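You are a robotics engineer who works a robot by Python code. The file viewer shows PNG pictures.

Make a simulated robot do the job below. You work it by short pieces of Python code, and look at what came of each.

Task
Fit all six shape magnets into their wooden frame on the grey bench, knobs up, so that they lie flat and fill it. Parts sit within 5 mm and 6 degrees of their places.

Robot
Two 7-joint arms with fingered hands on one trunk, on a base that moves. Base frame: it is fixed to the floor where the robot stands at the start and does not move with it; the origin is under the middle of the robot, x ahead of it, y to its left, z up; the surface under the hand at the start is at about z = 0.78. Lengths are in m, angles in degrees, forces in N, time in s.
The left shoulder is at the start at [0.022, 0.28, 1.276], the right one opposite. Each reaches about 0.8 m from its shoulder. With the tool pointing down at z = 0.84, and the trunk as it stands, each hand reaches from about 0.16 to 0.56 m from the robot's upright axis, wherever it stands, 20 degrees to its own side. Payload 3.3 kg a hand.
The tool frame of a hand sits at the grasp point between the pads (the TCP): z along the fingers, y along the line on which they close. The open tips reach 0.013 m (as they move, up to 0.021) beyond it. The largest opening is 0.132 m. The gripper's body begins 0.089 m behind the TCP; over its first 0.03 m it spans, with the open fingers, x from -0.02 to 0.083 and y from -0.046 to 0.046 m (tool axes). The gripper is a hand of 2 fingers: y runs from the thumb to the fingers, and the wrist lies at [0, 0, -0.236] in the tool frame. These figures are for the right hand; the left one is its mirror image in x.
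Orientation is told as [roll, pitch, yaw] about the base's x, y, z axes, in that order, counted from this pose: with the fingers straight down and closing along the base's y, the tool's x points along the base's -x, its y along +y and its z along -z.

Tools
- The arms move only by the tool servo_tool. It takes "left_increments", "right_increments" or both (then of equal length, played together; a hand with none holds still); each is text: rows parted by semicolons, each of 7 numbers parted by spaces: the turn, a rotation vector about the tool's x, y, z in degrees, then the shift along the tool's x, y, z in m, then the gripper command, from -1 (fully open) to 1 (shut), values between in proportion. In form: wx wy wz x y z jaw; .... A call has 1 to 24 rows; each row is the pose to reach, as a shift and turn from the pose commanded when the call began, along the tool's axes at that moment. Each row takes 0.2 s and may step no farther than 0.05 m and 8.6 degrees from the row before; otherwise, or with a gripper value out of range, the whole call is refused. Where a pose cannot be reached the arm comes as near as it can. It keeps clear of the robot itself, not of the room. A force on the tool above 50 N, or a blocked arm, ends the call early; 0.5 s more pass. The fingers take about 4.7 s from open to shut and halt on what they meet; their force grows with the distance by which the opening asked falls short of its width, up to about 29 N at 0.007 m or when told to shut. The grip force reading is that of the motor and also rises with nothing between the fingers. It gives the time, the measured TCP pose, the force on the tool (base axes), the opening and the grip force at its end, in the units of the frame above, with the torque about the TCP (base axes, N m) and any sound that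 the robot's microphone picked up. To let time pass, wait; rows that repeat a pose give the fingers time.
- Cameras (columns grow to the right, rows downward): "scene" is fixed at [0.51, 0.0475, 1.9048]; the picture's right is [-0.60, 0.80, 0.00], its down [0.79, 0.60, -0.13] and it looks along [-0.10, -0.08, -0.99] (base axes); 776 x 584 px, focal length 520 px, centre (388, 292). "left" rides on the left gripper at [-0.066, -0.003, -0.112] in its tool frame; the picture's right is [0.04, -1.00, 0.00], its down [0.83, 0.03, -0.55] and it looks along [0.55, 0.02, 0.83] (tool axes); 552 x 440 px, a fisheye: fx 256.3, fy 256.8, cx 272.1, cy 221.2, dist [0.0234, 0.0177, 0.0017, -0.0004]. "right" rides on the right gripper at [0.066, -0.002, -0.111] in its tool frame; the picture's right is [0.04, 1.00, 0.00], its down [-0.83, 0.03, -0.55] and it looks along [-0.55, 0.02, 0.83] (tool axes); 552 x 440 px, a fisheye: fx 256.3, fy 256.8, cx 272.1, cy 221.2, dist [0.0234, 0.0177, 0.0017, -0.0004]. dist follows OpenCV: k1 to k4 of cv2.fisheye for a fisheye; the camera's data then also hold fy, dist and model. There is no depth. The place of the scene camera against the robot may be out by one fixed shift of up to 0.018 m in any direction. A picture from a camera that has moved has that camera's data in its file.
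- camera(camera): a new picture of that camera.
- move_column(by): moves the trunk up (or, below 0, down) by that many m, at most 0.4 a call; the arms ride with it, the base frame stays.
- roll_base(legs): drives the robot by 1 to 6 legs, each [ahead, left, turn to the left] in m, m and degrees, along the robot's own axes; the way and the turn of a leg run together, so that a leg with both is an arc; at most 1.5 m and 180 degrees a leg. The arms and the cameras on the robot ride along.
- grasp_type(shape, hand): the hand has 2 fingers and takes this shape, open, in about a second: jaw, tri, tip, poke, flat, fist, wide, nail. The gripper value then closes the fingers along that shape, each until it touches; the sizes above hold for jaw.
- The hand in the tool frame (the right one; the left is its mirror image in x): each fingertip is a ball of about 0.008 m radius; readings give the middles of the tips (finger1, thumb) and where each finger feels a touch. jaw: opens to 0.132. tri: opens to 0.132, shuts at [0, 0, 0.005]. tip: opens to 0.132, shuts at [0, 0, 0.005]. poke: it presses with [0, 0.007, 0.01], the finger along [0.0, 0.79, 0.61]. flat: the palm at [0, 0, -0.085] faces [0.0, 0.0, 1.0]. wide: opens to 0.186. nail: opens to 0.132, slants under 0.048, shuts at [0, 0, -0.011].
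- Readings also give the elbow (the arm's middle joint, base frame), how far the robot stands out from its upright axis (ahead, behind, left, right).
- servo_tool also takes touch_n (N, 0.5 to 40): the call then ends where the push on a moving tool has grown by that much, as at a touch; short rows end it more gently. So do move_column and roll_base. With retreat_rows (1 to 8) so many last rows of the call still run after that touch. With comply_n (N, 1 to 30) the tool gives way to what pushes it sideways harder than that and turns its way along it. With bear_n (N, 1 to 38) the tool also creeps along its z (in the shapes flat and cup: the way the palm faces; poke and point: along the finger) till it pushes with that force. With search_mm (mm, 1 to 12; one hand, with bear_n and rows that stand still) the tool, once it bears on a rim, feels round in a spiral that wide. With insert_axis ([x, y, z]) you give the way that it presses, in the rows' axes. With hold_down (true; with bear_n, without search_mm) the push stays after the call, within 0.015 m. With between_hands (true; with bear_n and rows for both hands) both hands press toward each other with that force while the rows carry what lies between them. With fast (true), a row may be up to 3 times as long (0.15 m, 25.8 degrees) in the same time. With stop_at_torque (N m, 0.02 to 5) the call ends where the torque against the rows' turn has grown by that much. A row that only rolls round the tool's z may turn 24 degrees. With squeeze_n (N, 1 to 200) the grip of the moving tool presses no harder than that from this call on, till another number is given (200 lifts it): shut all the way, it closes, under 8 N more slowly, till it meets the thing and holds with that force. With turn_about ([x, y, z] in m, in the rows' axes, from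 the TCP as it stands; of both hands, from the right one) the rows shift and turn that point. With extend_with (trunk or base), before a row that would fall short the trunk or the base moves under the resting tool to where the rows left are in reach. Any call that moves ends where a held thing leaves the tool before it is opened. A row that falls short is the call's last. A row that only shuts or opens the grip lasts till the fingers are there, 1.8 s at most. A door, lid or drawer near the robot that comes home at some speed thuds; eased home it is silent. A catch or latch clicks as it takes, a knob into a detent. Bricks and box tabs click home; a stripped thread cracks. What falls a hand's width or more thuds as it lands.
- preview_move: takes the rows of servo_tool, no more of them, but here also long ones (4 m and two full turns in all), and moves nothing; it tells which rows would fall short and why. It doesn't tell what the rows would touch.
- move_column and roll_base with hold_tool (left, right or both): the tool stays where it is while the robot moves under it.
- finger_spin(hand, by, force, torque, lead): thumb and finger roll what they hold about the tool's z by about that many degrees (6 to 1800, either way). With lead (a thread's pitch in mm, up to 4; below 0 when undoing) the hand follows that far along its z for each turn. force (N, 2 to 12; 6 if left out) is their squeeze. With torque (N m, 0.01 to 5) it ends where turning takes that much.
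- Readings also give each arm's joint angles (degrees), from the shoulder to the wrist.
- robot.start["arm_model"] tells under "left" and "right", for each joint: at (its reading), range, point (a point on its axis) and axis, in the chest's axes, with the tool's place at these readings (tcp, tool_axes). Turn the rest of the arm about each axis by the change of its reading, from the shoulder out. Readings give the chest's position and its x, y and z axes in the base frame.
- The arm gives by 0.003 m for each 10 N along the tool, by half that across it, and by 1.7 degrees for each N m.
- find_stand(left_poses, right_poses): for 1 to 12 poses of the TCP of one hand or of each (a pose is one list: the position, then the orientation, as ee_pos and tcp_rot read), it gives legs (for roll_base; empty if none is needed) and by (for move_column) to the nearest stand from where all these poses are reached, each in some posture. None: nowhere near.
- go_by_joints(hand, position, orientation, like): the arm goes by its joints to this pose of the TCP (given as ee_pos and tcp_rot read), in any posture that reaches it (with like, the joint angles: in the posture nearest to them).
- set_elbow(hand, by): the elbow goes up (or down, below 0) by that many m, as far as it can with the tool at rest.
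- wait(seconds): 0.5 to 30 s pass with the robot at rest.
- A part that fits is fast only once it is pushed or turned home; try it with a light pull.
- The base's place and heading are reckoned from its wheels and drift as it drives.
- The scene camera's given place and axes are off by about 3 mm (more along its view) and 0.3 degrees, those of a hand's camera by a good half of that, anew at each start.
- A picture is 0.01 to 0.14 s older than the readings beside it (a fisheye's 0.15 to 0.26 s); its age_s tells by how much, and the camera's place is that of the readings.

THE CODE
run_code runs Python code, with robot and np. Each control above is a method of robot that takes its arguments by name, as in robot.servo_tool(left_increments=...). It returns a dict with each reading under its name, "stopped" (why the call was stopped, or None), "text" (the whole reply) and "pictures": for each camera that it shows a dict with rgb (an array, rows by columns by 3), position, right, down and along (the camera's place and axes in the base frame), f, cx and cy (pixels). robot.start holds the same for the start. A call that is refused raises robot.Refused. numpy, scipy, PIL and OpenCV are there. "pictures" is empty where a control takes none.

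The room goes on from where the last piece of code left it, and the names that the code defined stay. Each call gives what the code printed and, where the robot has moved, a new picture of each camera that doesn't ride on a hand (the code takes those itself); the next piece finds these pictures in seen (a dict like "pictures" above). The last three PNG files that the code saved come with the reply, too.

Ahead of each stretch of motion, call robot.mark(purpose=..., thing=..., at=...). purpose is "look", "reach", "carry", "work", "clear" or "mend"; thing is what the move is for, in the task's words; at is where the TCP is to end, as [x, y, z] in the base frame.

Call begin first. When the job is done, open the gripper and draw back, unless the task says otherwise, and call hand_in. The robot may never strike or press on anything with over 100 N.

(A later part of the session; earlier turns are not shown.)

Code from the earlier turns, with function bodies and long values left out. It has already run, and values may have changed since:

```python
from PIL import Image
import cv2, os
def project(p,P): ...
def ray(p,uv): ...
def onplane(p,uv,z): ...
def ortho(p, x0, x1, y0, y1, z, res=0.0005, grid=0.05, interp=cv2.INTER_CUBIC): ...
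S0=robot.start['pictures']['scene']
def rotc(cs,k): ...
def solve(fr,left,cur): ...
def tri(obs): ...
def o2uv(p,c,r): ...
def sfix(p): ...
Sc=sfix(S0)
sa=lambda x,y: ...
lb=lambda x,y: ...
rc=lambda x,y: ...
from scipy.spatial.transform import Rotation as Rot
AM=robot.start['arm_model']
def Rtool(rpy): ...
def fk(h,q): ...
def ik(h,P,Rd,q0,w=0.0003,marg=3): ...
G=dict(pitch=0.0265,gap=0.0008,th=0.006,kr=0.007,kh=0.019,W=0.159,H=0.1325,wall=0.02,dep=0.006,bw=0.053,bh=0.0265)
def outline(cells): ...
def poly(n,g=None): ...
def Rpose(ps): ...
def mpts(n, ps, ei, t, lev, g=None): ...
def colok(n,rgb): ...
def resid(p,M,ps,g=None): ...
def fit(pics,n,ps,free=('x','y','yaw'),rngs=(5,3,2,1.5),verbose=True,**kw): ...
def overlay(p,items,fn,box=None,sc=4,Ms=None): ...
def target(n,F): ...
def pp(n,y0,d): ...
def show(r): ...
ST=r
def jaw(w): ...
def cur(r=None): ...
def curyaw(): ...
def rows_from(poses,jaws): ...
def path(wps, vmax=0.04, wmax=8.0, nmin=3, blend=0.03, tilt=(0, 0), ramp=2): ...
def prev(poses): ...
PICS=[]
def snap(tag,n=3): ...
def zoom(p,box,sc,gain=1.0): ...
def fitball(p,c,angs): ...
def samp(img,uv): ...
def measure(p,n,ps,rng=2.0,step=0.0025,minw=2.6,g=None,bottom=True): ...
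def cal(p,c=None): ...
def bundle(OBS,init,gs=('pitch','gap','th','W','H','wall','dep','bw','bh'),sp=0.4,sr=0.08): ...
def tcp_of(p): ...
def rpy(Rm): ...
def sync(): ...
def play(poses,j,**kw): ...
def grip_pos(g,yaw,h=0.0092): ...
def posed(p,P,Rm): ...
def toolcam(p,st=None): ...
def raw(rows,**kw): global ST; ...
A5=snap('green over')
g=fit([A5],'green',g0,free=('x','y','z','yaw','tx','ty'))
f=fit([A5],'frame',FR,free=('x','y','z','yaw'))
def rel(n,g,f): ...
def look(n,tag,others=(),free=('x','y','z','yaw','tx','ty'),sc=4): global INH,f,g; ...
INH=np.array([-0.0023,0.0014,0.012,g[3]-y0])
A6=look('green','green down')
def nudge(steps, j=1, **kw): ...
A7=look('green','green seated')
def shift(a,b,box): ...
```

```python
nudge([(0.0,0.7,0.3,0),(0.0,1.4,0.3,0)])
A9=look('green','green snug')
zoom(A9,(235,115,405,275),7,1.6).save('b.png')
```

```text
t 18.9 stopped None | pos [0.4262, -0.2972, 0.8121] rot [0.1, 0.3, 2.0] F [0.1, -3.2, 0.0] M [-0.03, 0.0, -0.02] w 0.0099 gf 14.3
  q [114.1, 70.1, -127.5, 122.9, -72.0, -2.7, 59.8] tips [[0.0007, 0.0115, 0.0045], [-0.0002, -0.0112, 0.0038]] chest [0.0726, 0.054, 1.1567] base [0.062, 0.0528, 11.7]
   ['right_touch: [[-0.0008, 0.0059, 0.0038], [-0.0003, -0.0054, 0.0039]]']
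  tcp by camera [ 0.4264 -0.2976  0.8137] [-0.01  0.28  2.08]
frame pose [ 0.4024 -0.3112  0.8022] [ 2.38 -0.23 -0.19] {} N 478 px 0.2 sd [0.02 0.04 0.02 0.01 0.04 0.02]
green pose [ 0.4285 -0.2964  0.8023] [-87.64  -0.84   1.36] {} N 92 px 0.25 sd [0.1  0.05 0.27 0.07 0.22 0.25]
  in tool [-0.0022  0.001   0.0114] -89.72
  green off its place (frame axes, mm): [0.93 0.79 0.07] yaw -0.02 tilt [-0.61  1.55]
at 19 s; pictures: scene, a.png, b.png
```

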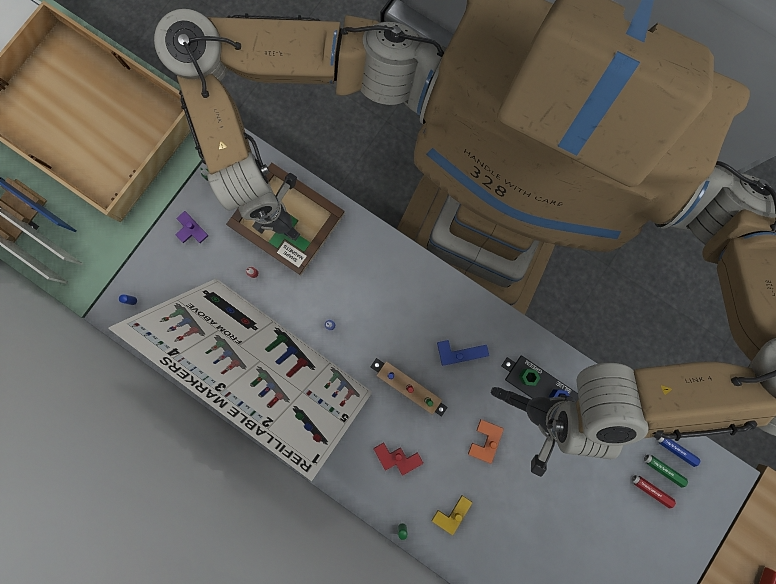

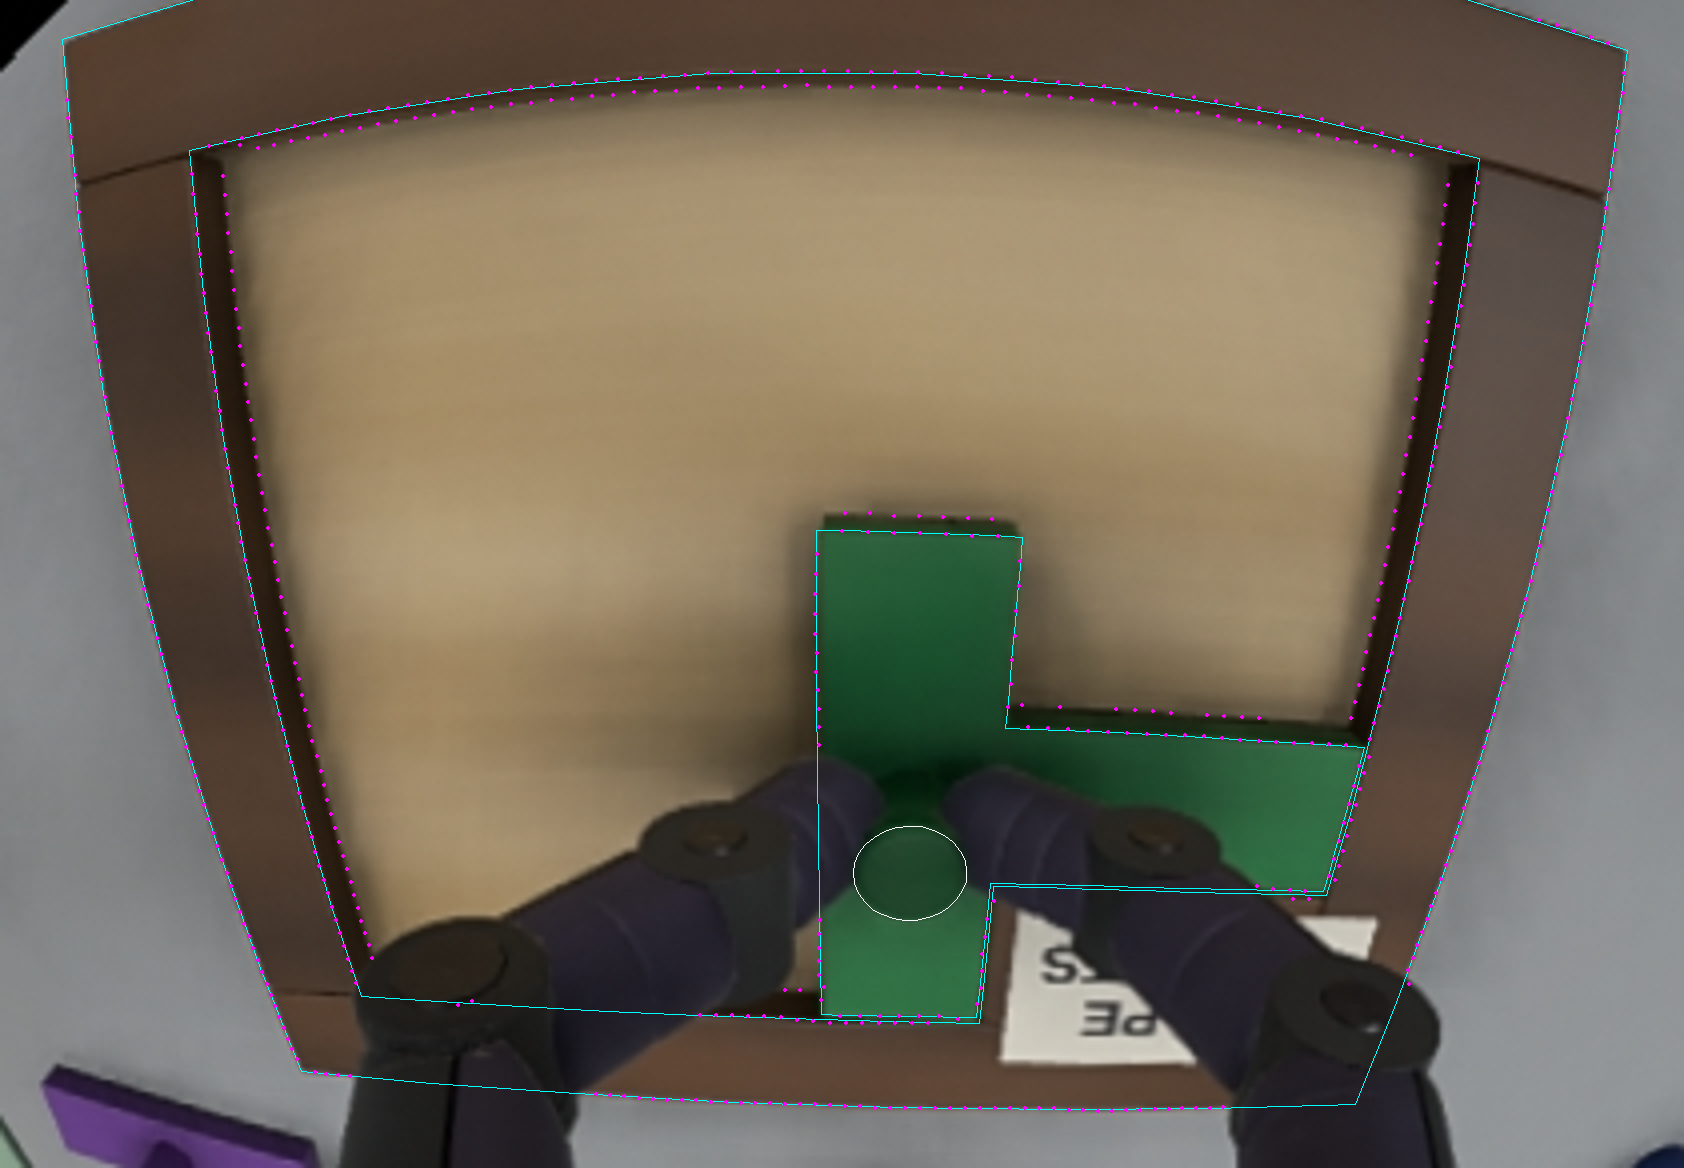

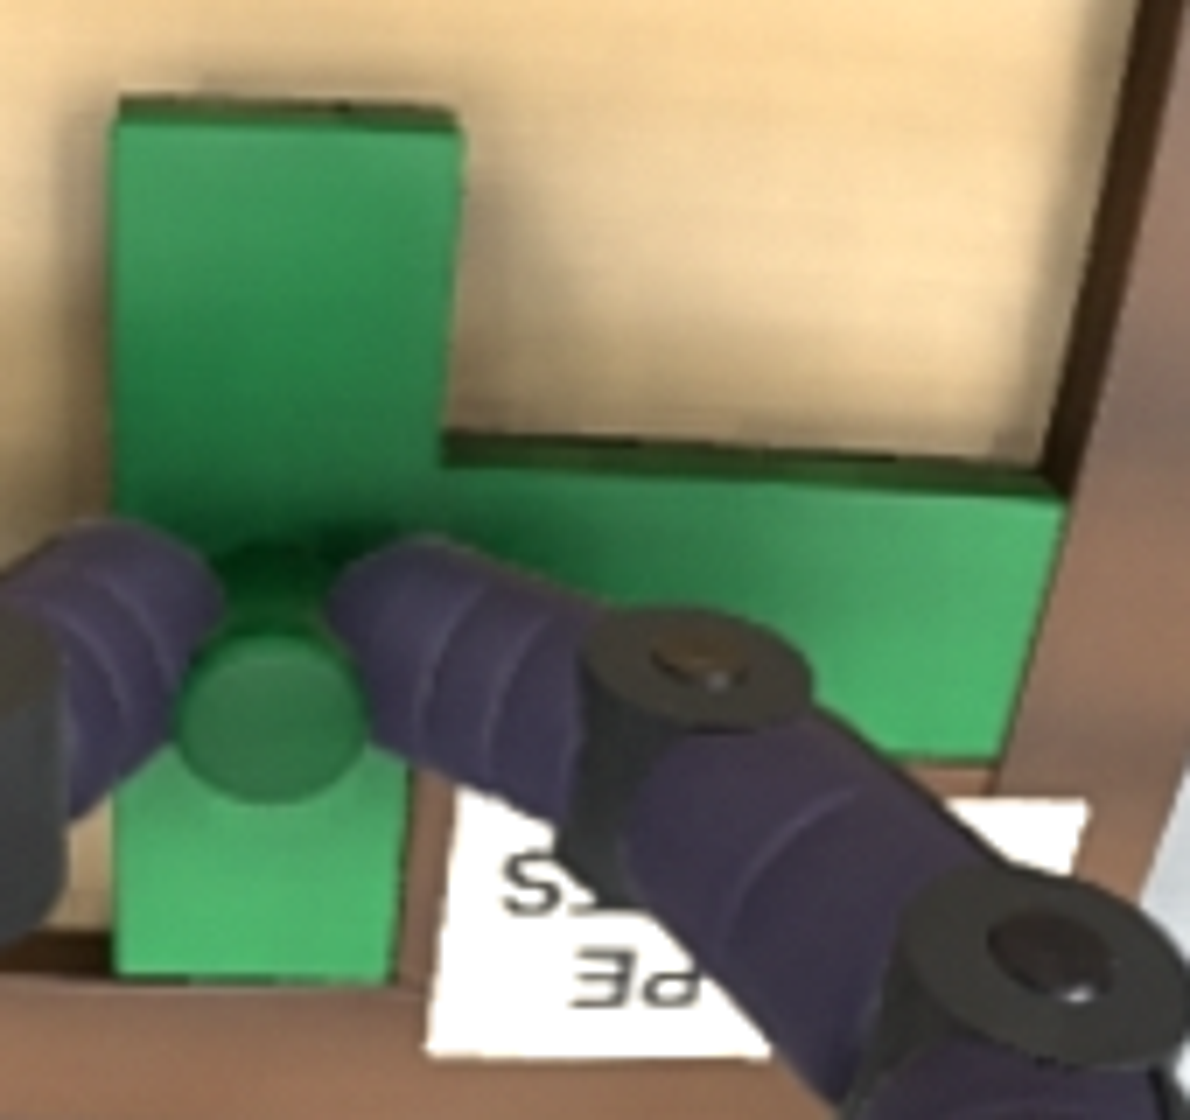

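```python
FR=np.r_[f[:4],0,0];DZ=0.0
def release_to(wps,nxt,at,w=0.028,**kw):
    p0=np.array(ST['right_ee_pos']);y0=curyaw()
    robot.mark(purpose='clear',thing=release_to.thing,at=[float(p0[0]),float(p0[1]),float(wps[0][2])])
    raw([[0,0,0,0,0,0,jaw(w)]]);sync()
    assert ST['right_gripper_width']>0.02
    robot.mark(purpose='reach',thing=nxt+' shape magnet',at=[float(v) for v in at])
    ps=path([(p0[0],p0[1],wps[0][2],y0)]+wps,**kw);prev(ps);play(ps,jaw(w))
def see_piece(n,guess,tag):
    global g
    p=snap(tag);g=fit([p],n,guess,free=('x','y','yaw'),rngs=(8,5),verbose=False)
    g=fit([p],n,g,free=('x','y','z','yaw'),rngs=(4,3,2,1.5));P,Rm=tcp_of(p);print('  in tool',(Rm.T@(g[:3]-P)).round(4),round(g[3]-rpy(Rm)[2],2))
    overlay(p,[(n,g)],'a.png',sc=5,Ms=fit.Ms);Image.fromarray(p['rgb']).resize((1104,880),Image.BICUBIC).save('b.png');return p
release_to.thing='green shape magnet'
release_to([(0.539,-0.466,0.865,-9),(0.539,-0.466,0.828,-9)],'purple',[0.539,-0.466,0.803],vmax=0.03,blend=0.025)
B1=see_piece('purple',[0.540,-0.466,0.790,-9],'purple hover')
```

```text
t 20.2 stopped None | pos [0.425, -0.2961, 0.8127] rot [0.2, 0.2, 2.1] F [0.9, -1.6, 3.4] M [0.01, 0.0, 0.0] w 0.0295 gf 0.1
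  q [114.1, 70.2, -127.5, 123.1, -72.0, -2.7, 59.8] tips [[-0.0003, 0.021, 0.0046], [0.0008, -0.0231, 0.005]] chest [0.0724, 0.0545, 1.1568] base [0.062, 0.0528, 11.7]
   ['right_mean force: [0.03, -1.16, 0.88]', 'right_touch: [[-0.0023, 0.0197, 0.0136], -]']
  tcp by camera [ 0.4261 -0.2964  0.8136] [0.12 0.3  2.06]
12 rows: every row is in reach
right fingertips at the last pose, as now bent (base frame): [[0.541, -0.446, 0.825], [0.534, -0.49, 0.824]]
t 23.1 stopped None | pos [0.5385, -0.466, 0.8272] rot [-0.1, 0.1, -9.0] F [-0.1, -0.5, 0.6] M [-0.01, 0.03, 0.02] w 0.0276 gf 0.0
  q [110.1, 64.8, -129.3, 63.4, -72.4, 16.8, 19.5] tips [[0.0002, 0.0221, 0.0058], [0.0008, -0.0231, 0.005]] chest [0.073, 0.054, 1.1569] base [0.062, 0.0528, 11.7]
   ["right joints allow a turn about the tool's z of: [160.0, -190.0]"]
  tcp by camera [ 0.5391 -0.4674  0.8275] [-0.02  0.2  -8.94]
purple pose [ 0.5415 -0.47    0.7878] [-9.07  0.    0.  ] {} N 89 px 0.26 sd [0.11 0.08 0.26 0.09]
  in tool [-0.0029 -0.0023  0.0397] -0.13
at 23 s; pictures: scene, a.png, b.png
```

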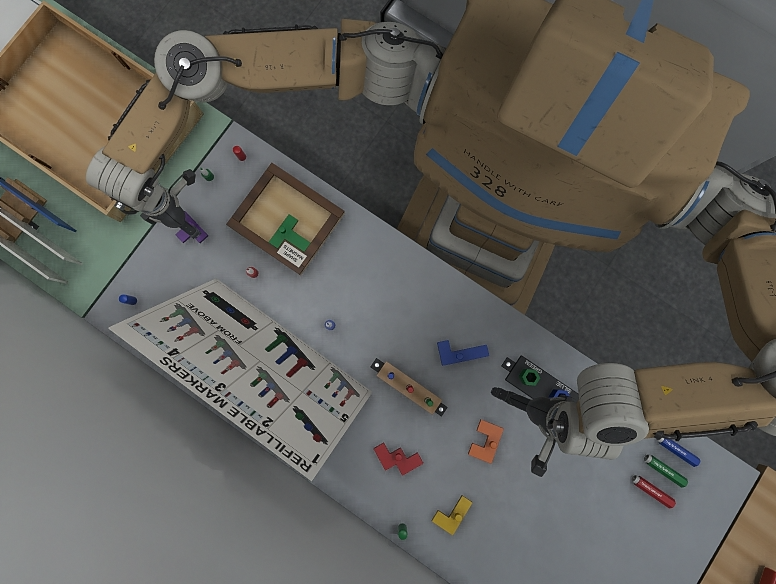

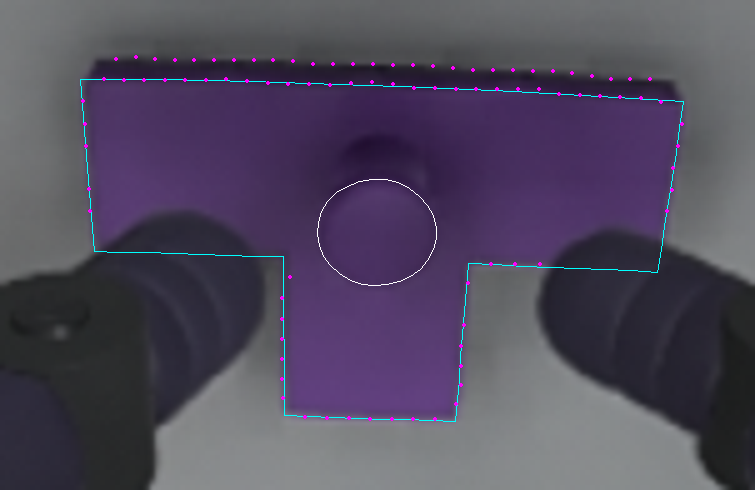

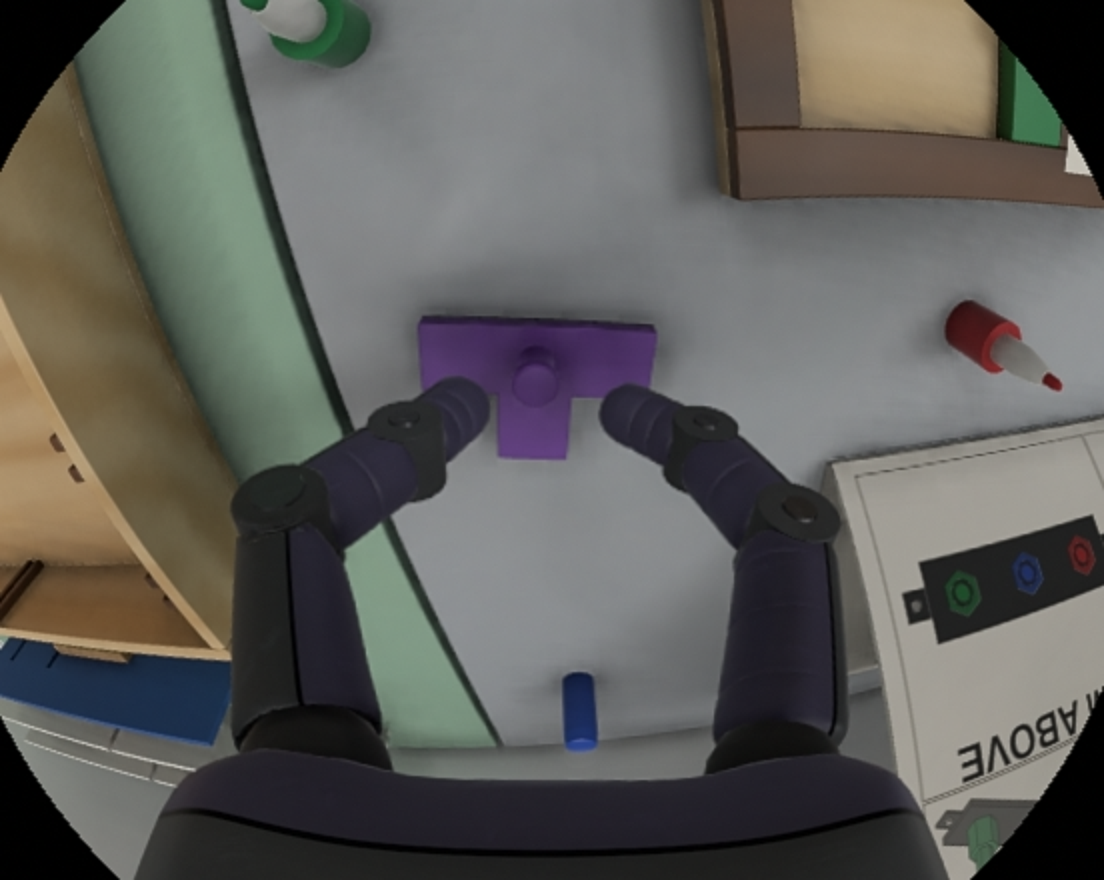

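```python
def pick(n,w=0.024,dz=0.0):
    global g,INH
    P,Rm=tcp_of(PICS[-1]);it=Rm.T@(g[:3]-P);want=np.array([-0.001,0.0005,0.0144]);d=it-want;d[2]+=dz;j=jaw(w)
    robot.mark(purpose='reach',thing=n+' shape magnet',at=[float(v) for v in P+Rm@d])
    raw([[0,0,0,d[0]*a,d[1]*a,d[2]*b,j] for a,b in((.6,.2),(1,.5),(1,.8),(1,1))],touch_n=5);sync()
    p=snap(n+' around');q=fit([p],n,g,free=('x','y','z','yaw'));P,Rm=tcp_of(p);e=Rm.T@(q[:3]-P)-want;print('  off',(e*1e3).round(1))
    if abs(e).max()>0.005:
        overlay(p,[(n,q)],'a.png',sc=5,Ms=fit.Ms);raise Exception('check')
    e=np.where(abs(e)>0.0009,e*0.8,0)
    raw(([[0,0,0,*e,j]] if e.any() else [])+[[0,0,0,*e,1]],squeeze_n=14);sync()
    p=snap(n+' gripped');g=fit([p],n,q,free=('x','y','z','yaw'));P,Rm=tcp_of(p);INH=np.r_[Rm.T@(g[:3]-P),g[3]-rpy(Rm)[2]];print('  INH',INH.round(4))
    overlay(p,[(n,g)],'a.png',sc=5,Ms=fit.Ms)
pick('purple',dz=-0.0006)
```

```text
t 24.7 stopped None | pos [0.5415, -0.4697, 0.8049] rot [-0.1, 0.1, -9.0] F [0.0, 0.5, -0.2] M [-0.04, -0.03, -0.01] w 0.0228 gf 0.0
  q [105.0, 63.7, -129.0, 60.6, -68.1, 18.0, 19.3] tips [[0.0, 0.0197, 0.0052], [0.0006, -0.021, 0.0048]] chest [0.0731, 0.054, 1.1569] base [0.062, 0.0528, 11.7]
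  tcp by camera [ 0.5407 -0.4718  0.8057] [-0.06  0.07 -9.  ]
purple pose [ 0.5413 -0.4696  0.79  ] [-9.1  0.   0. ] {} N 85 px 0.29 sd [0.1  0.05 0.2  0.1 ]
  off [0.7 1.8 1.3]
t 26.7 stopped None | pos [0.539, -0.4689, 0.8027] rot [-0.1, 0.0, -9.0] F [-0.9, -0.2, -0.3] M [-0.03, 0.03, -0.01] w 0.0081 gf 14.0
  q [104.9, 64.1, -128.7, 61.4, -68.1, 17.5, 19.8] tips [[0.0002, 0.0125, 0.0042], [0.0, -0.0108, 0.0041]] chest [0.073, 0.0539, 1.1569] base [0.062, 0.0528, 11.7]
   ['right_touch: [[0.0001, 0.0074, 0.004], [0.0008, -0.0059, 0.0037]]']
  tcp by camera [ 0.5395 -0.4695  0.805 ] [-0.08  0.12 -8.99]
purple pose [ 0.5397 -0.468   0.7917] [-9.86  0.    0.  ] {} N 83 px 0.25 sd [0.08 0.05 0.17 0.07]
  INH [ 0.0001  0.0015  0.0133 -0.8639]
at 27 s; pictures: scene, a.png
```

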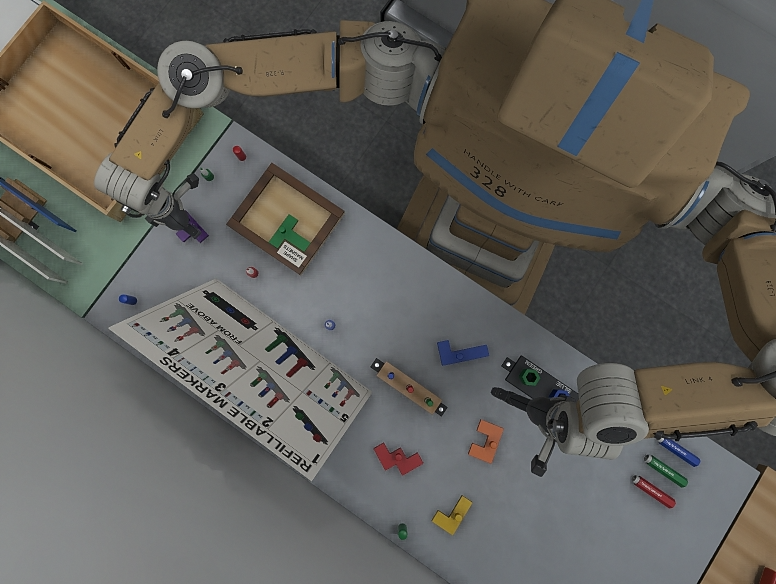

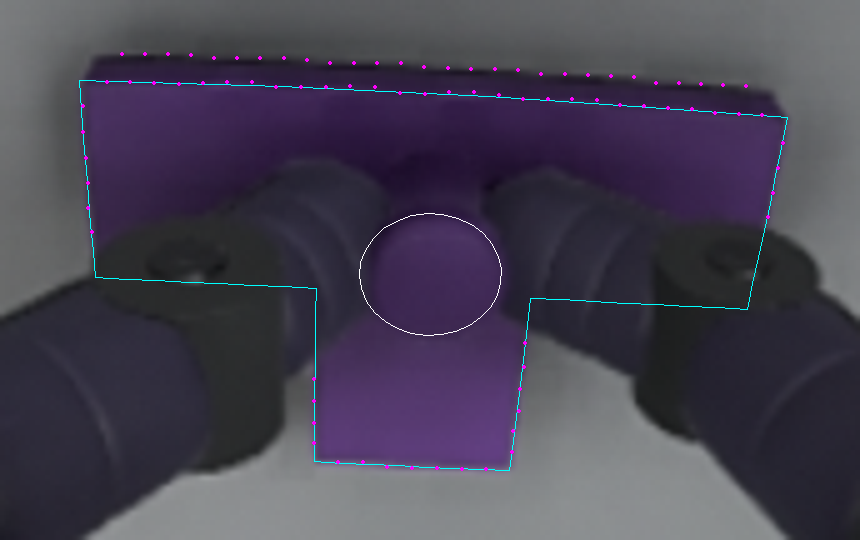

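```python
def carry_poses(n,dyaw,off=(0,0),zc=0.872,via=(),hz=0.016,**kw):
    T=target(n,FR);p0=np.array(ST['right_ee_pos']);y0=curyaw()
    y1=T[3]-INH[3];y1+=360*round((y0+dyaw-y1)/360)
    q=T[:3]+Rpose(FR)@np.array([off[0]*1e-3,off[1]*1e-3,0])-Rtool([0,0,y1])@INH[:3]
    carry_poses.at=[float(v) for v in q]
    wp=[(p0[0],p0[1],zc,y0)]+[(v[0],v[1],v[2],y0+(y1-y0)*v[3]) for v in via]+[(q[0],q[1],0.868,y1),(q[0],q[1],q[2]+hz,y1)]
    return path(wp,**kw)
ps=carry_poses('purple',101,off=(2,2),vmax=0.03,blend=0.025);prev(ps)
robot.mark(purpose='carry',thing='purple shape magnet',at=carry_poses.at)
play(ps,1)
B4=look('purple','purple over',others=['green'])
Image.fromarray(B4['rgb']).resize((1104,880),Image.BICUBIC).save('b.png')
```

```text
18 rows: right hand would fall short: row 11, 12, 13, 14, 15, 16, 17, 18 (row 11: joint 3, 5 at its end (1 is at the shoulder); short by 0.008 m and 4.0 degrees; another posture of the arm reaches the last pose; with extend_with the robot looks for a place from which the rows are in reach)
right fingertips at the last pose, as now bent (base frame): [[0.37, -0.374, 0.824], [0.393, -0.373, 0.825]]
t 29.2 stopped None | pos [0.4507, -0.4116, 0.8678] rot [-0.1, 0.0, 50.1] F [0.4, -1.4, 0.3] M [0.02, -0.03, -0.02] w 0.0075 gf 5.5
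  q [142.6, 81.4, -142.9, 104.5, -85.5, 5.4, -18.2] tips [[0.0002, 0.0125, 0.0042], [0.0004, -0.0105, 0.0048]] chest [0.0724, 0.054, 1.1569] base [0.062, 0.0528, 11.7]
   ['right_touch: [[-0.0002, 0.0067, 0.0037], [0.0006, -0.0061, 0.0052]]', 'right hand out of reach, approached as far as the arm can: row 11 (row 11: joint 3, 5 at its end (1 is at the shoulder); short by 0.008 m and 4.0 degrees)', "right joints allow a turn about the tool's z of: [190.0, -150.0]"]
  tcp by camera [ 0.4509 -0.4122  0.8681] [-0.21 -0.   50.17]
frame pose [ 0.3966 -0.3128  0.8032] [ 4.73 -0.13  0.01] {} N 422 px 0.14 sd [0.03 0.02 0.03 0.02 0.02 0.04]
purple pose [ 0.4504 -0.4114  0.8536] [48.68  0.97  0.34] {} N 52 px 0.3 sd [0.67 0.25 0.94 1.05 2.19 1.67]
  in tool [-0.0003  0.0009  0.0145] -1.49
  purple off its place (frame axes, mm): [ 71.26 -38.29  50.32] yaw -46.05 tilt [1.1  0.33]
green pose [ 0.4216 -0.2972  0.8032] [-85.45  -0.13   0.01] {} N 35 px 0.25 sd [0.17 0.12 0.29]
  green off its place (frame axes, mm): [ 0.44  0.63 -0.04] yaw -0.18 tilt [0. 0.]
at 29 s; pictures: scene, a.png, b.png
```

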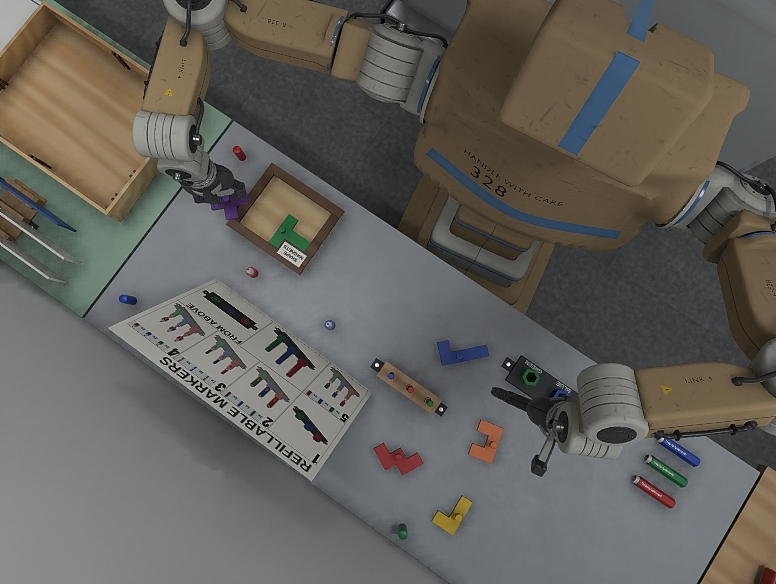

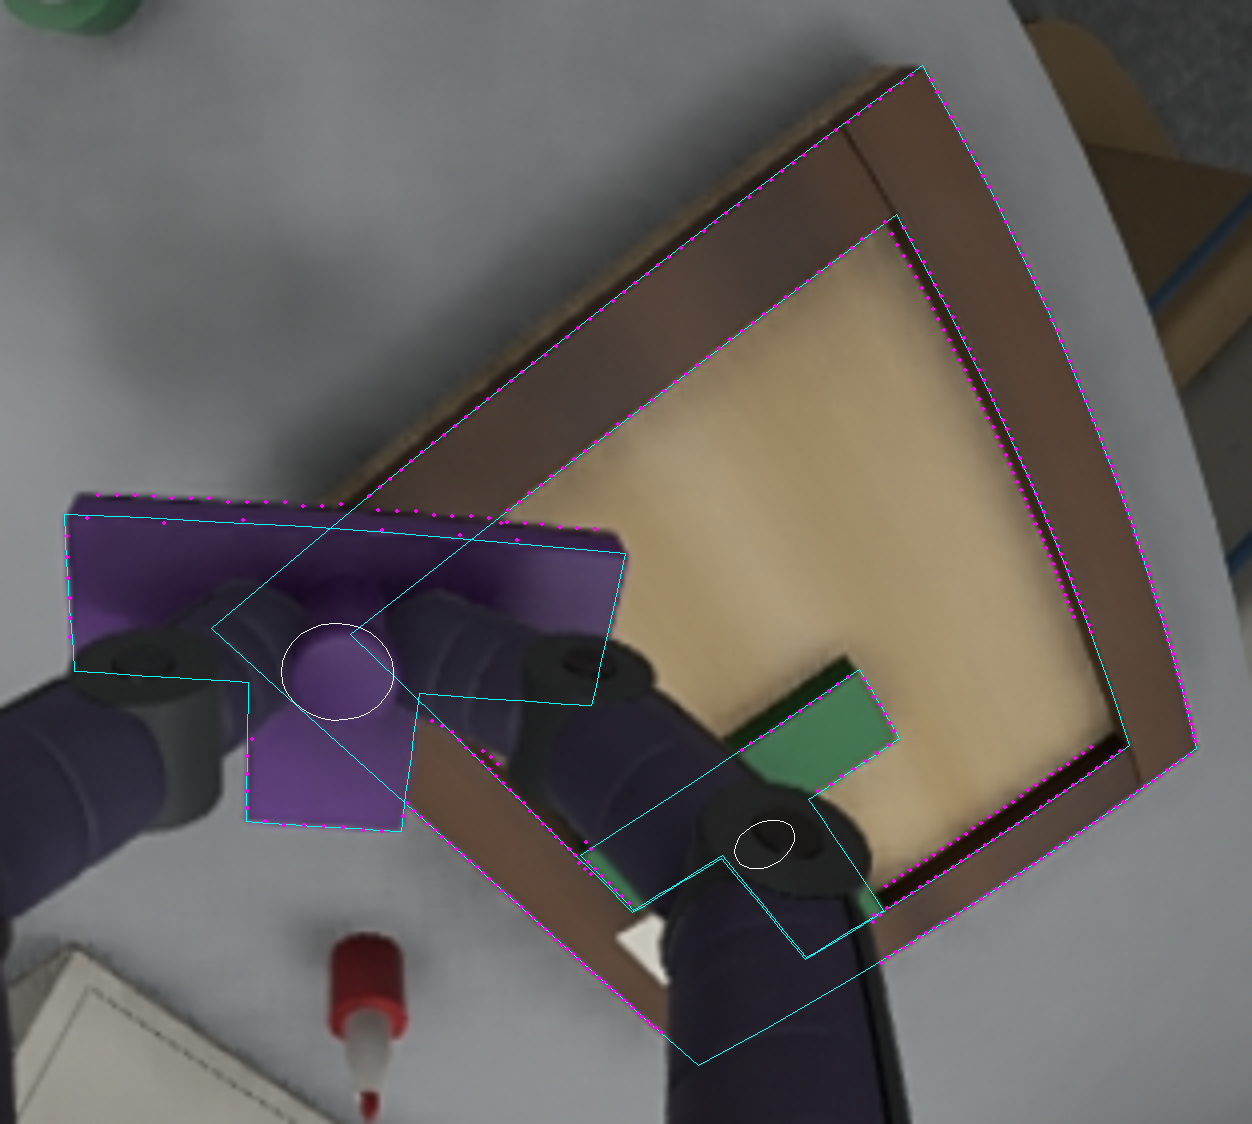

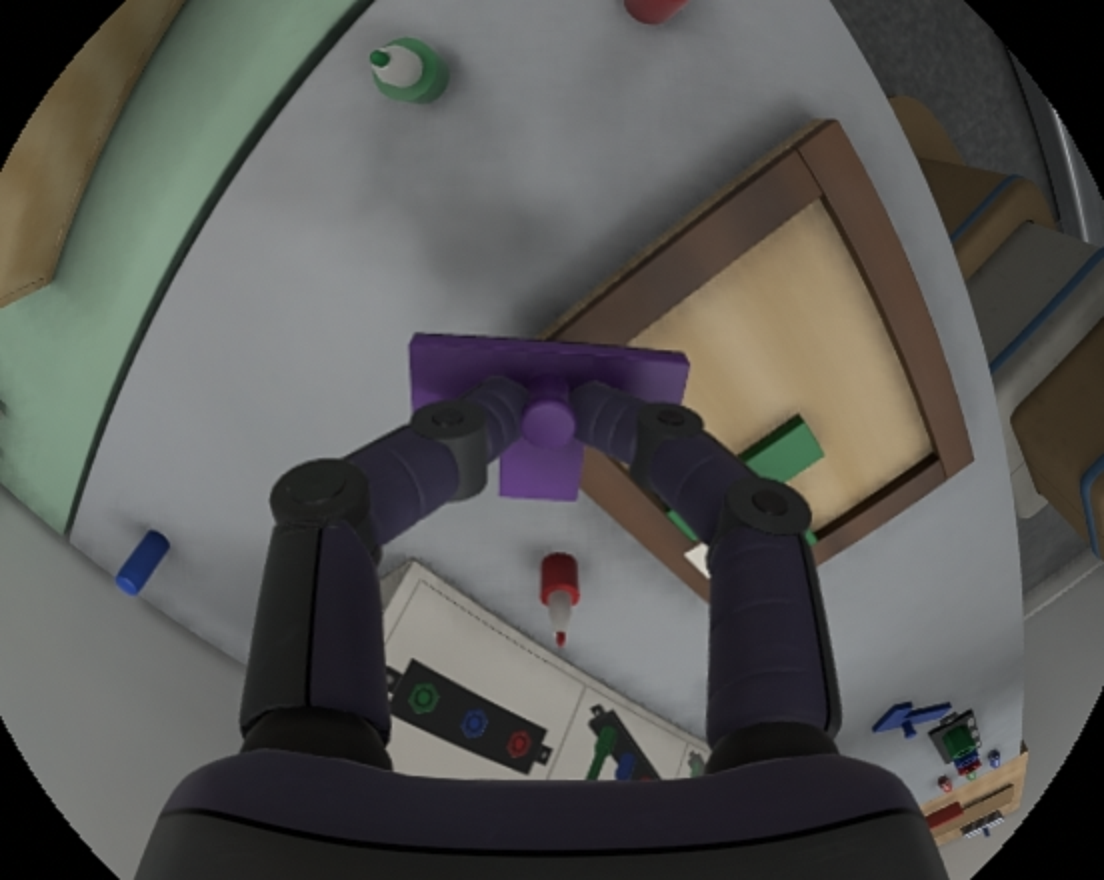

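```python
FR=np.r_[f[:4],0,0]
fit([B1],'frame',FR,free=('x','y','yaw'),rngs=(8,5,3,2))
fit(sfix(seen['scene']),'frame',[0.40,-0.31,0.802,4],minw=0.3,bottom=False,rngs=(3,3,3));fit(Sc,'frame',[0.40,-0.31,0.802,3],minw=0.3,bottom=False,rngs=(3,3,3))
def chest(st=None):
    st=st or ST;return np.array(st['chest position']),np.array(st['chest axes']).T
rng=np.random.default_rng(0)
def manifold(h,P,yaw,ch,N=30):
    c,C=ch;rg=np.array(AM[h]['range']);out=[]
    for i in range(N):
        q,e,a=ik(h,C.T@(np.array(P)-c),C.T@Rtool([0,0,yaw]),rng.uniform(rg[:,0],rg[:,1]),w=0.00003)
        if e<0.002 and a<0.5:out.append(np.r_[q,(C@fk(h,q)[2][3]+c)*100])
    return np.array(sorted(out,key=lambda r:r[4])).round(0)
print(ST['right_elbow'])
print(manifold('right',ST['right_ee_pos'],50,chest()))
print(manifold('right',[0.378,-0.38,0.816],95,chest()))
```

```text
frame pose [ 0.4036 -0.3117  0.8032] [2.64 0.   0.  ] {} N 83 px 0.21 sd [ 0.94 20.66  0.03]
frame pose [ 0.4051 -0.3077  0.802 ] [3.02 0.   0.  ] {} N 456 px 0.62 sd [0.18 0.15 0.15]
frame pose [ 0.4054 -0.3094  0.802 ] [2.6 0.  0. ] {} N 367 px 0.55 sd [0.14 0.2  0.14]
[0.2607, -0.484, 1.1894]
[[-29. 103.  23. 104. -79.   9. -17.  26. -48. 121.]
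 [-27. 104.  20. 104. -77.   9. -17.  26. -48. 121.]
 [-23. 108.  11. 105. -71.  12. -15.  27. -47. 123.]
 [-21. 113.   2. 106. -63.  15. -13.  27. -46. 125.]
 [-24. 132. -18. 109. -32.  21.  -3.  30. -41. 132.]
 [-29. 143. -27. 110. -14.  23.   3.  32. -37. 133.]
 [-29. 143. -27. 110. -14.  23.   3.  32. -37. 133.]
 [-30. 144. -28. 110. -12.  23.   3.  32. -37. 134.]
 [130.  15. 127. 109.  35.  21.  19.  39. -27. 131.]
 [124.  12. 120. 108.  46.  19.  23.  40. -25. 129.]
 [107.   6. 102. 105.  73.  11.  31.  43. -22. 123.]]
[[ 67.  92. -75. 124. -81.  -5. -52.  22. -50. 116.]
 [ 61.  92. -69. 124. -81.  -5. -52.  22. -50. 116.]
 [ 57.  92. -66. 124. -80.  -5. -52.  22. -50. 116.]
 [ 20.  94. -32. 124. -76.  -4. -51.  22. -50. 117.]
 [ 10.  96. -23. 124. -74.  -4. -51.  23. -50. 118.]
 [ -9. 107. -16. 125. -58.  -1. -49.  24. -48. 123.]
 [-33. 139. -30. 127. -11.   3. -42.  32. -39. 132.]
 [140.  32. 144. 127.   5.   3. -39.  35. -34. 132.]
 [106.   5. 112. 125.  63.  -2. -30.  43. -21. 121.]
 [103.   4. 110. 125.  66.  -2. -30.  43. -21. 120.]
 [ 95.   2. 102. 124.  78.  -4. -28.  44. -19. 117.]
 [ 93.   2. 101. 124.  80.  -5. -28.  44. -19. 116.]
 [ 93.   2. 100. 124.  81.  -5. -28.  44. -19. 116.]]
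at 29 s; pictures: none, as the robot has not moved
```

```python
import time
time.sleep(1)
rr=robot.camera(camera='right');print(rr.keys(),rr['pictures']['right']['age_s'],B4['age_s'])
B5=look('purple','purple stopped',others=['green']);print(tcp_of(B5)[0],rpy(tcp_of(B5)[1]),tcp_of(B4)[0],rpy(tcp_of(B4)[1]))
print(abs(B5['rgb'].astype(int)-B4['rgb']).mean())
S1=robot.camera(camera='scene')['pictures']['scene']
Image.fromarray(np.concatenate([np.array(zoom(p,(200,140,360,290),5)) for p in (S0,S1)],1)).save('b.png')
c,C=chest();p,Rm,_=fk('right',ST['right_joint angles']);print(C@p+c,rpy(C@Rm))
for q in PICS[-8:]:
    c,C=chest(q['st']);p,Rm,_=fk('right',q['st']['right_joint angles']);print(q['tag'],((C@p+c-tcp_of(q)[0])*1e3).round(1),(rpy(C@Rm)-rpy(tcp_of(q)[1])).round(2))
```

```text
dict_keys(['stopped', 'text', 'taken', 'pictures']) 0.216 0.216
frame pose [ 0.3966 -0.3128  0.8032] [ 4.73 -0.13  0.01] {} N 422 px 0.14 sd [0.03 0.02 0.03 0.02 0.02 0.04]
purple pose [ 0.4505 -0.4114  0.8534] [48.71  1.13  0.25] {} N 51 px 0.34 sd [0.72 0.31 1.05 1.18 2.41 1.93]
  in tool [-0.0004  0.0009  0.0147] -1.46
  purple off its place (frame axes, mm): [ 71.35 -38.27  50.12] yaw -46.02 tilt [1.26 0.23]
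green pose [ 0.4216 -0.2972  0.8032] [-85.48  -0.13   0.01] {} N 35 px 0.26 sd [0.18 0.13 0.3 ]
  green off its place (frame axes, mm): [ 0.44  0.64 -0.04] yaw -0.21 tilt [0. 0.]
[ 0.45085639 -0.41219387  0.86809618] [-0.21305524 -0.0024694  50.17171899] [ 0.45085639 -0.41219387  0.86809618] [-0.21305524 -0.0024694  50.17171899]
5.567432476943346
[ 0.44679489 -0.41175596  0.86991261] [-0.31168395 -0.16338505 50.16345511]
green seated [-3.5  0.   3.1] [ 0.   -0.25 -0.11]
green slid [-2.6  1.3  1.2] [-0.07 -0.26  0.08]
green snug [-3.2  0.5  2.2] [ 0.14 -0.24 -0.05]
purple hover [-3.7  1.8  3.3] [ 0.09 -0.35 -0.04]
purple around [-2.5  2.4  1.8] [ 0.13 -0.29  0.1 ]
purple gripped [-3.3  0.9  1.2] [ 0.15 -0.28 -0.06]
purple over [-4.1  0.4  1.8] [-0.1  -0.16 -0.01]
purple stopped [-4.1  0.4  1.8] [-0.1  -0.16 -0.01]
at 29 s; pictures: a.png, b.png
```

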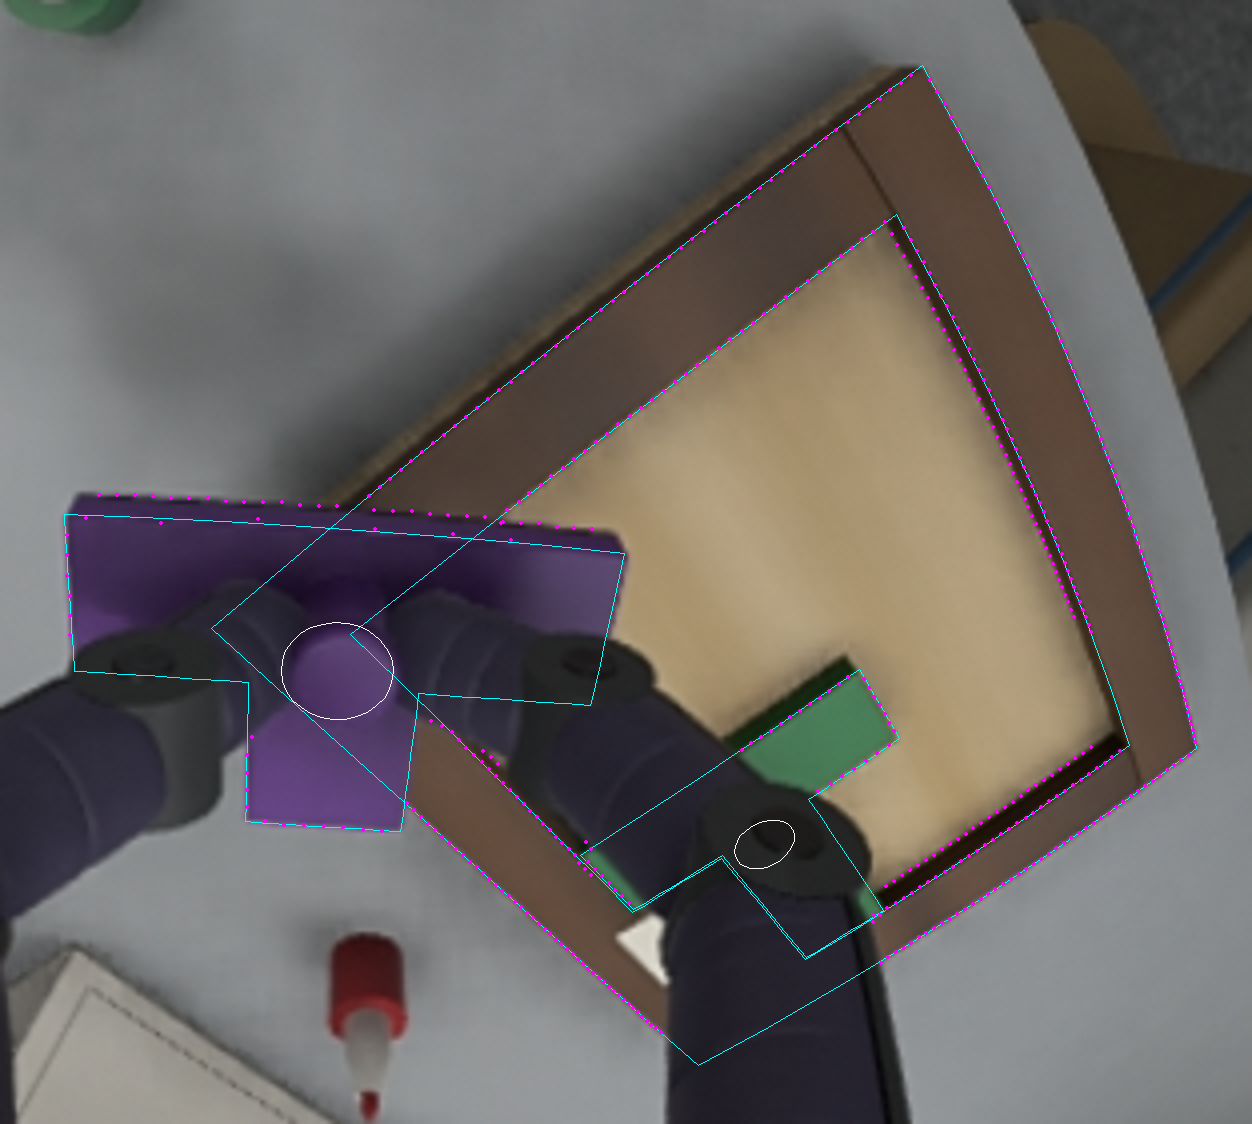

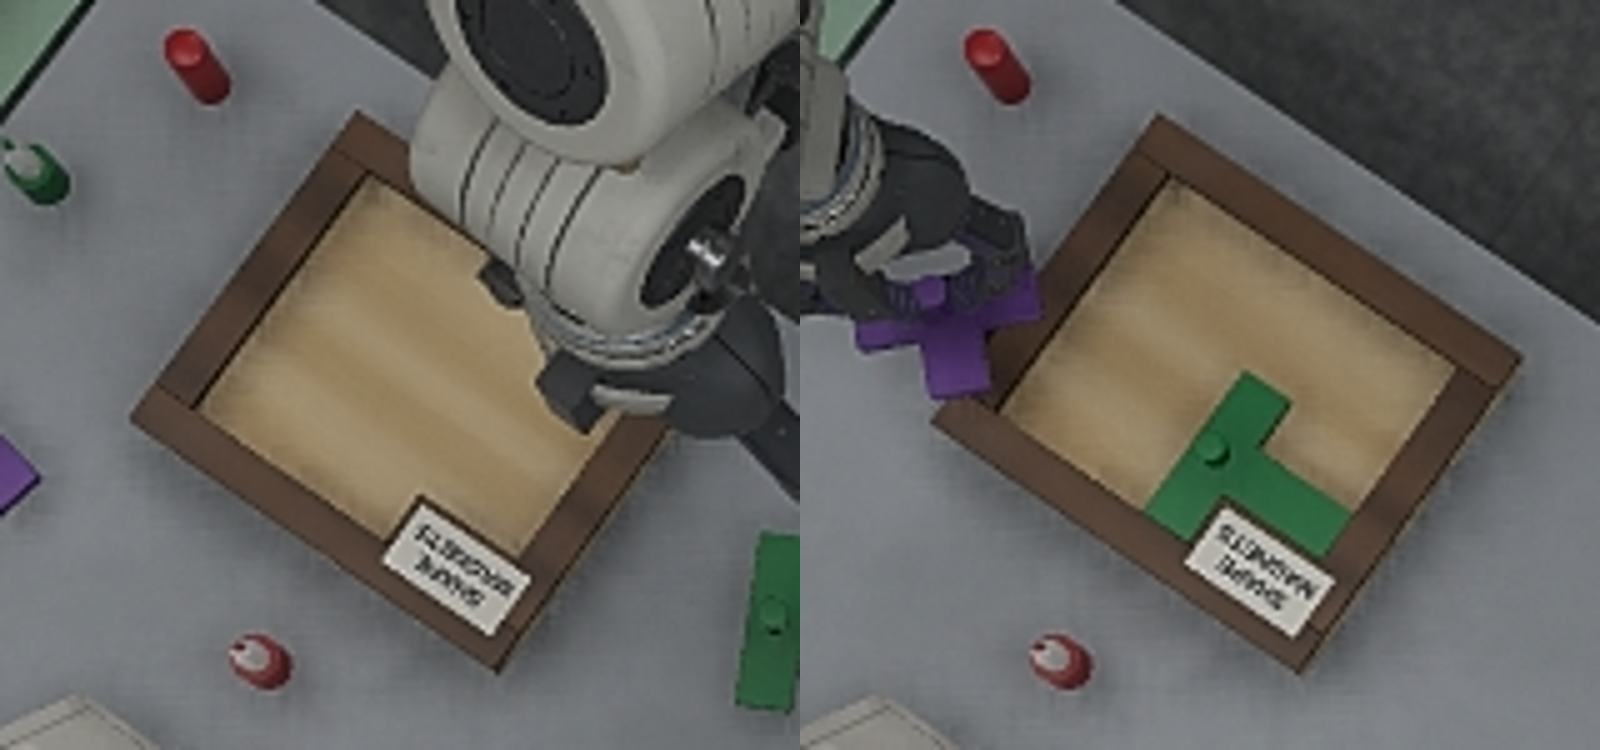

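```python
FR=np.array([0.4022,-0.3112,0.802,2.7,0,0]);INH=np.array([0.0,0.001,0.0138,-1.3])
def prev(poses,quiet=False,**kw):
    t=robot.preview_move(right_increments=rows_from(poses,[0]*len(poses)),**kw)['text']
    if not quiet:print(len(poses),'rows:',t.split('\n')[0])
    return 'every row is in reach' in t
T=target('purple',FR);y1=T[3]-INH[3]
q=T[:3]+np.array([.002,.002,0])-Rtool([0,0,y1])@INH[:3];print(q,y1)
def track(h,poses,q0,ch,marg=1):
    c,C=ch;q=np.array(q0,float);out=[]
    for P,Rm in poses:
        q,e,a=ik(h,C.T@(P-c),C.T@Rm,q,w=0.001,marg=marg);out.append(np.r_[q,e*1e3,a])
    return np.array(out)
for zz in (0.845,0.838,0.833):
    ps=path([(0.435,-0.405,zz,60),(q[0],q[1],0.831,y1)],vmax=0.02);prev(ps)
print(track('right',ps,ST['right_joint angles'],chest()).round(0))
c,C=chest()
for up in (0.04,0.07):
    q0=ST['right_joint angles']
    for u in np.linspace(0,up,6):q0=track('right',[cur()],q0,(c+[0,0,u],C))[0,:7]
    print(up);print(track('right',ps,q0,(c+[0,0,up],C)).round(0))
```

```text
[ 0.38246457 -0.37477399  0.8158    ] 93.99999999999999
8 rows: right hand would fall short: row 5, 6, 7, 8 (row 5: joint 3, 5 at its end (1 is at the shoulder); short by 0.015 m and 7.0 degrees; another posture of the arm reaches the last pose; with extend_with the robot looks for a place from which the rows are in reach)
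8 rows: right hand would fall short: row 5, 6, 7, 8 (row 5: joint 3, 5 at its end (1 is at the shoulder); short by 0.006 m and 3.0 degrees; another posture of the arm reaches the last pose; with extend_with the robot looks for a place from which the rows are in reach)
8 rows: right hand would fall short: row 6, 7, 8 (row 6: joint 3, 5 at its end (1 is at the shoulder); short by 0.014 m and 7.0 degrees; another posture of the arm reaches the last pose; with extend_with the robot looks for a place from which the rows are in reach)
[[ 142.   81. -145.  104.  -83.    5.  -20.    0.    0.]
 [ 141.   82. -145.  106.  -81.    4.  -22.    0.    0.]
 [ 140.   84. -146.  109.  -81.    2.  -27.    0.    0.]
 [ 141.   86. -146.  113.  -82.   -0.  -33.    0.    0.]
 [ 141.   87. -146.  116.  -83.   -1.  -38.    1.    0.]
 [ 140.   87. -146.  120.  -83.   -2.  -43.    5.    1.]
 [ 140.   87. -146.  122.  -83.   -2.  -46.    7.    1.]
 [ 140.   87. -146.  123.  -83.   -3.  -47.    8.    1.]]
0.04
[[ 133.   80. -146.  103.  -74.    3.  -20.    0.    0.]
 [ 131.   80. -146.  104.  -72.    1.  -23.    0.    0.]
 [ 129.   82. -146.  107.  -70.   -1.  -28.    0.    0.]
 [ 129.   84. -146.  110.  -71.   -3.  -34.    0.    0.]
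 [ 130.   86. -146.  114.  -72.   -5.  -40.    0.    0.]
 [ 131.   88. -146.  118.  -74.   -7.  -46.    0.    0.]
 [ 131.   89. -146.  120.  -75.   -8.  -50.    0.    0.]
 [ 131.   89. -145.  121.  -76.   -8.  -52.    0.    0.]]
0.07
[[ 126.   78. -146.  101.  -66.    2.  -20.    0.    0.]
 [ 123.   79. -146.  102.  -64.    0.  -23.    0.    0.]
 [ 121.   80. -146.  104.  -62.   -2.  -29.    0.    0.]
 [ 121.   81. -146.  108.  -62.   -4.  -35.    0.    0.]
 [ 121.   83. -146.  111.  -63.   -6.  -41.    0.    0.]
 [ 121.   85. -146.  115.  -64.   -9.  -47.    0.    0.]
 [ 122.   86. -146.  117.  -65.  -10.  -51.    0.    0.]
 [ 122.   86. -146.  118.  -65.  -11.  -53.    0.    0.]]
at 29 s; pictures: scene
```

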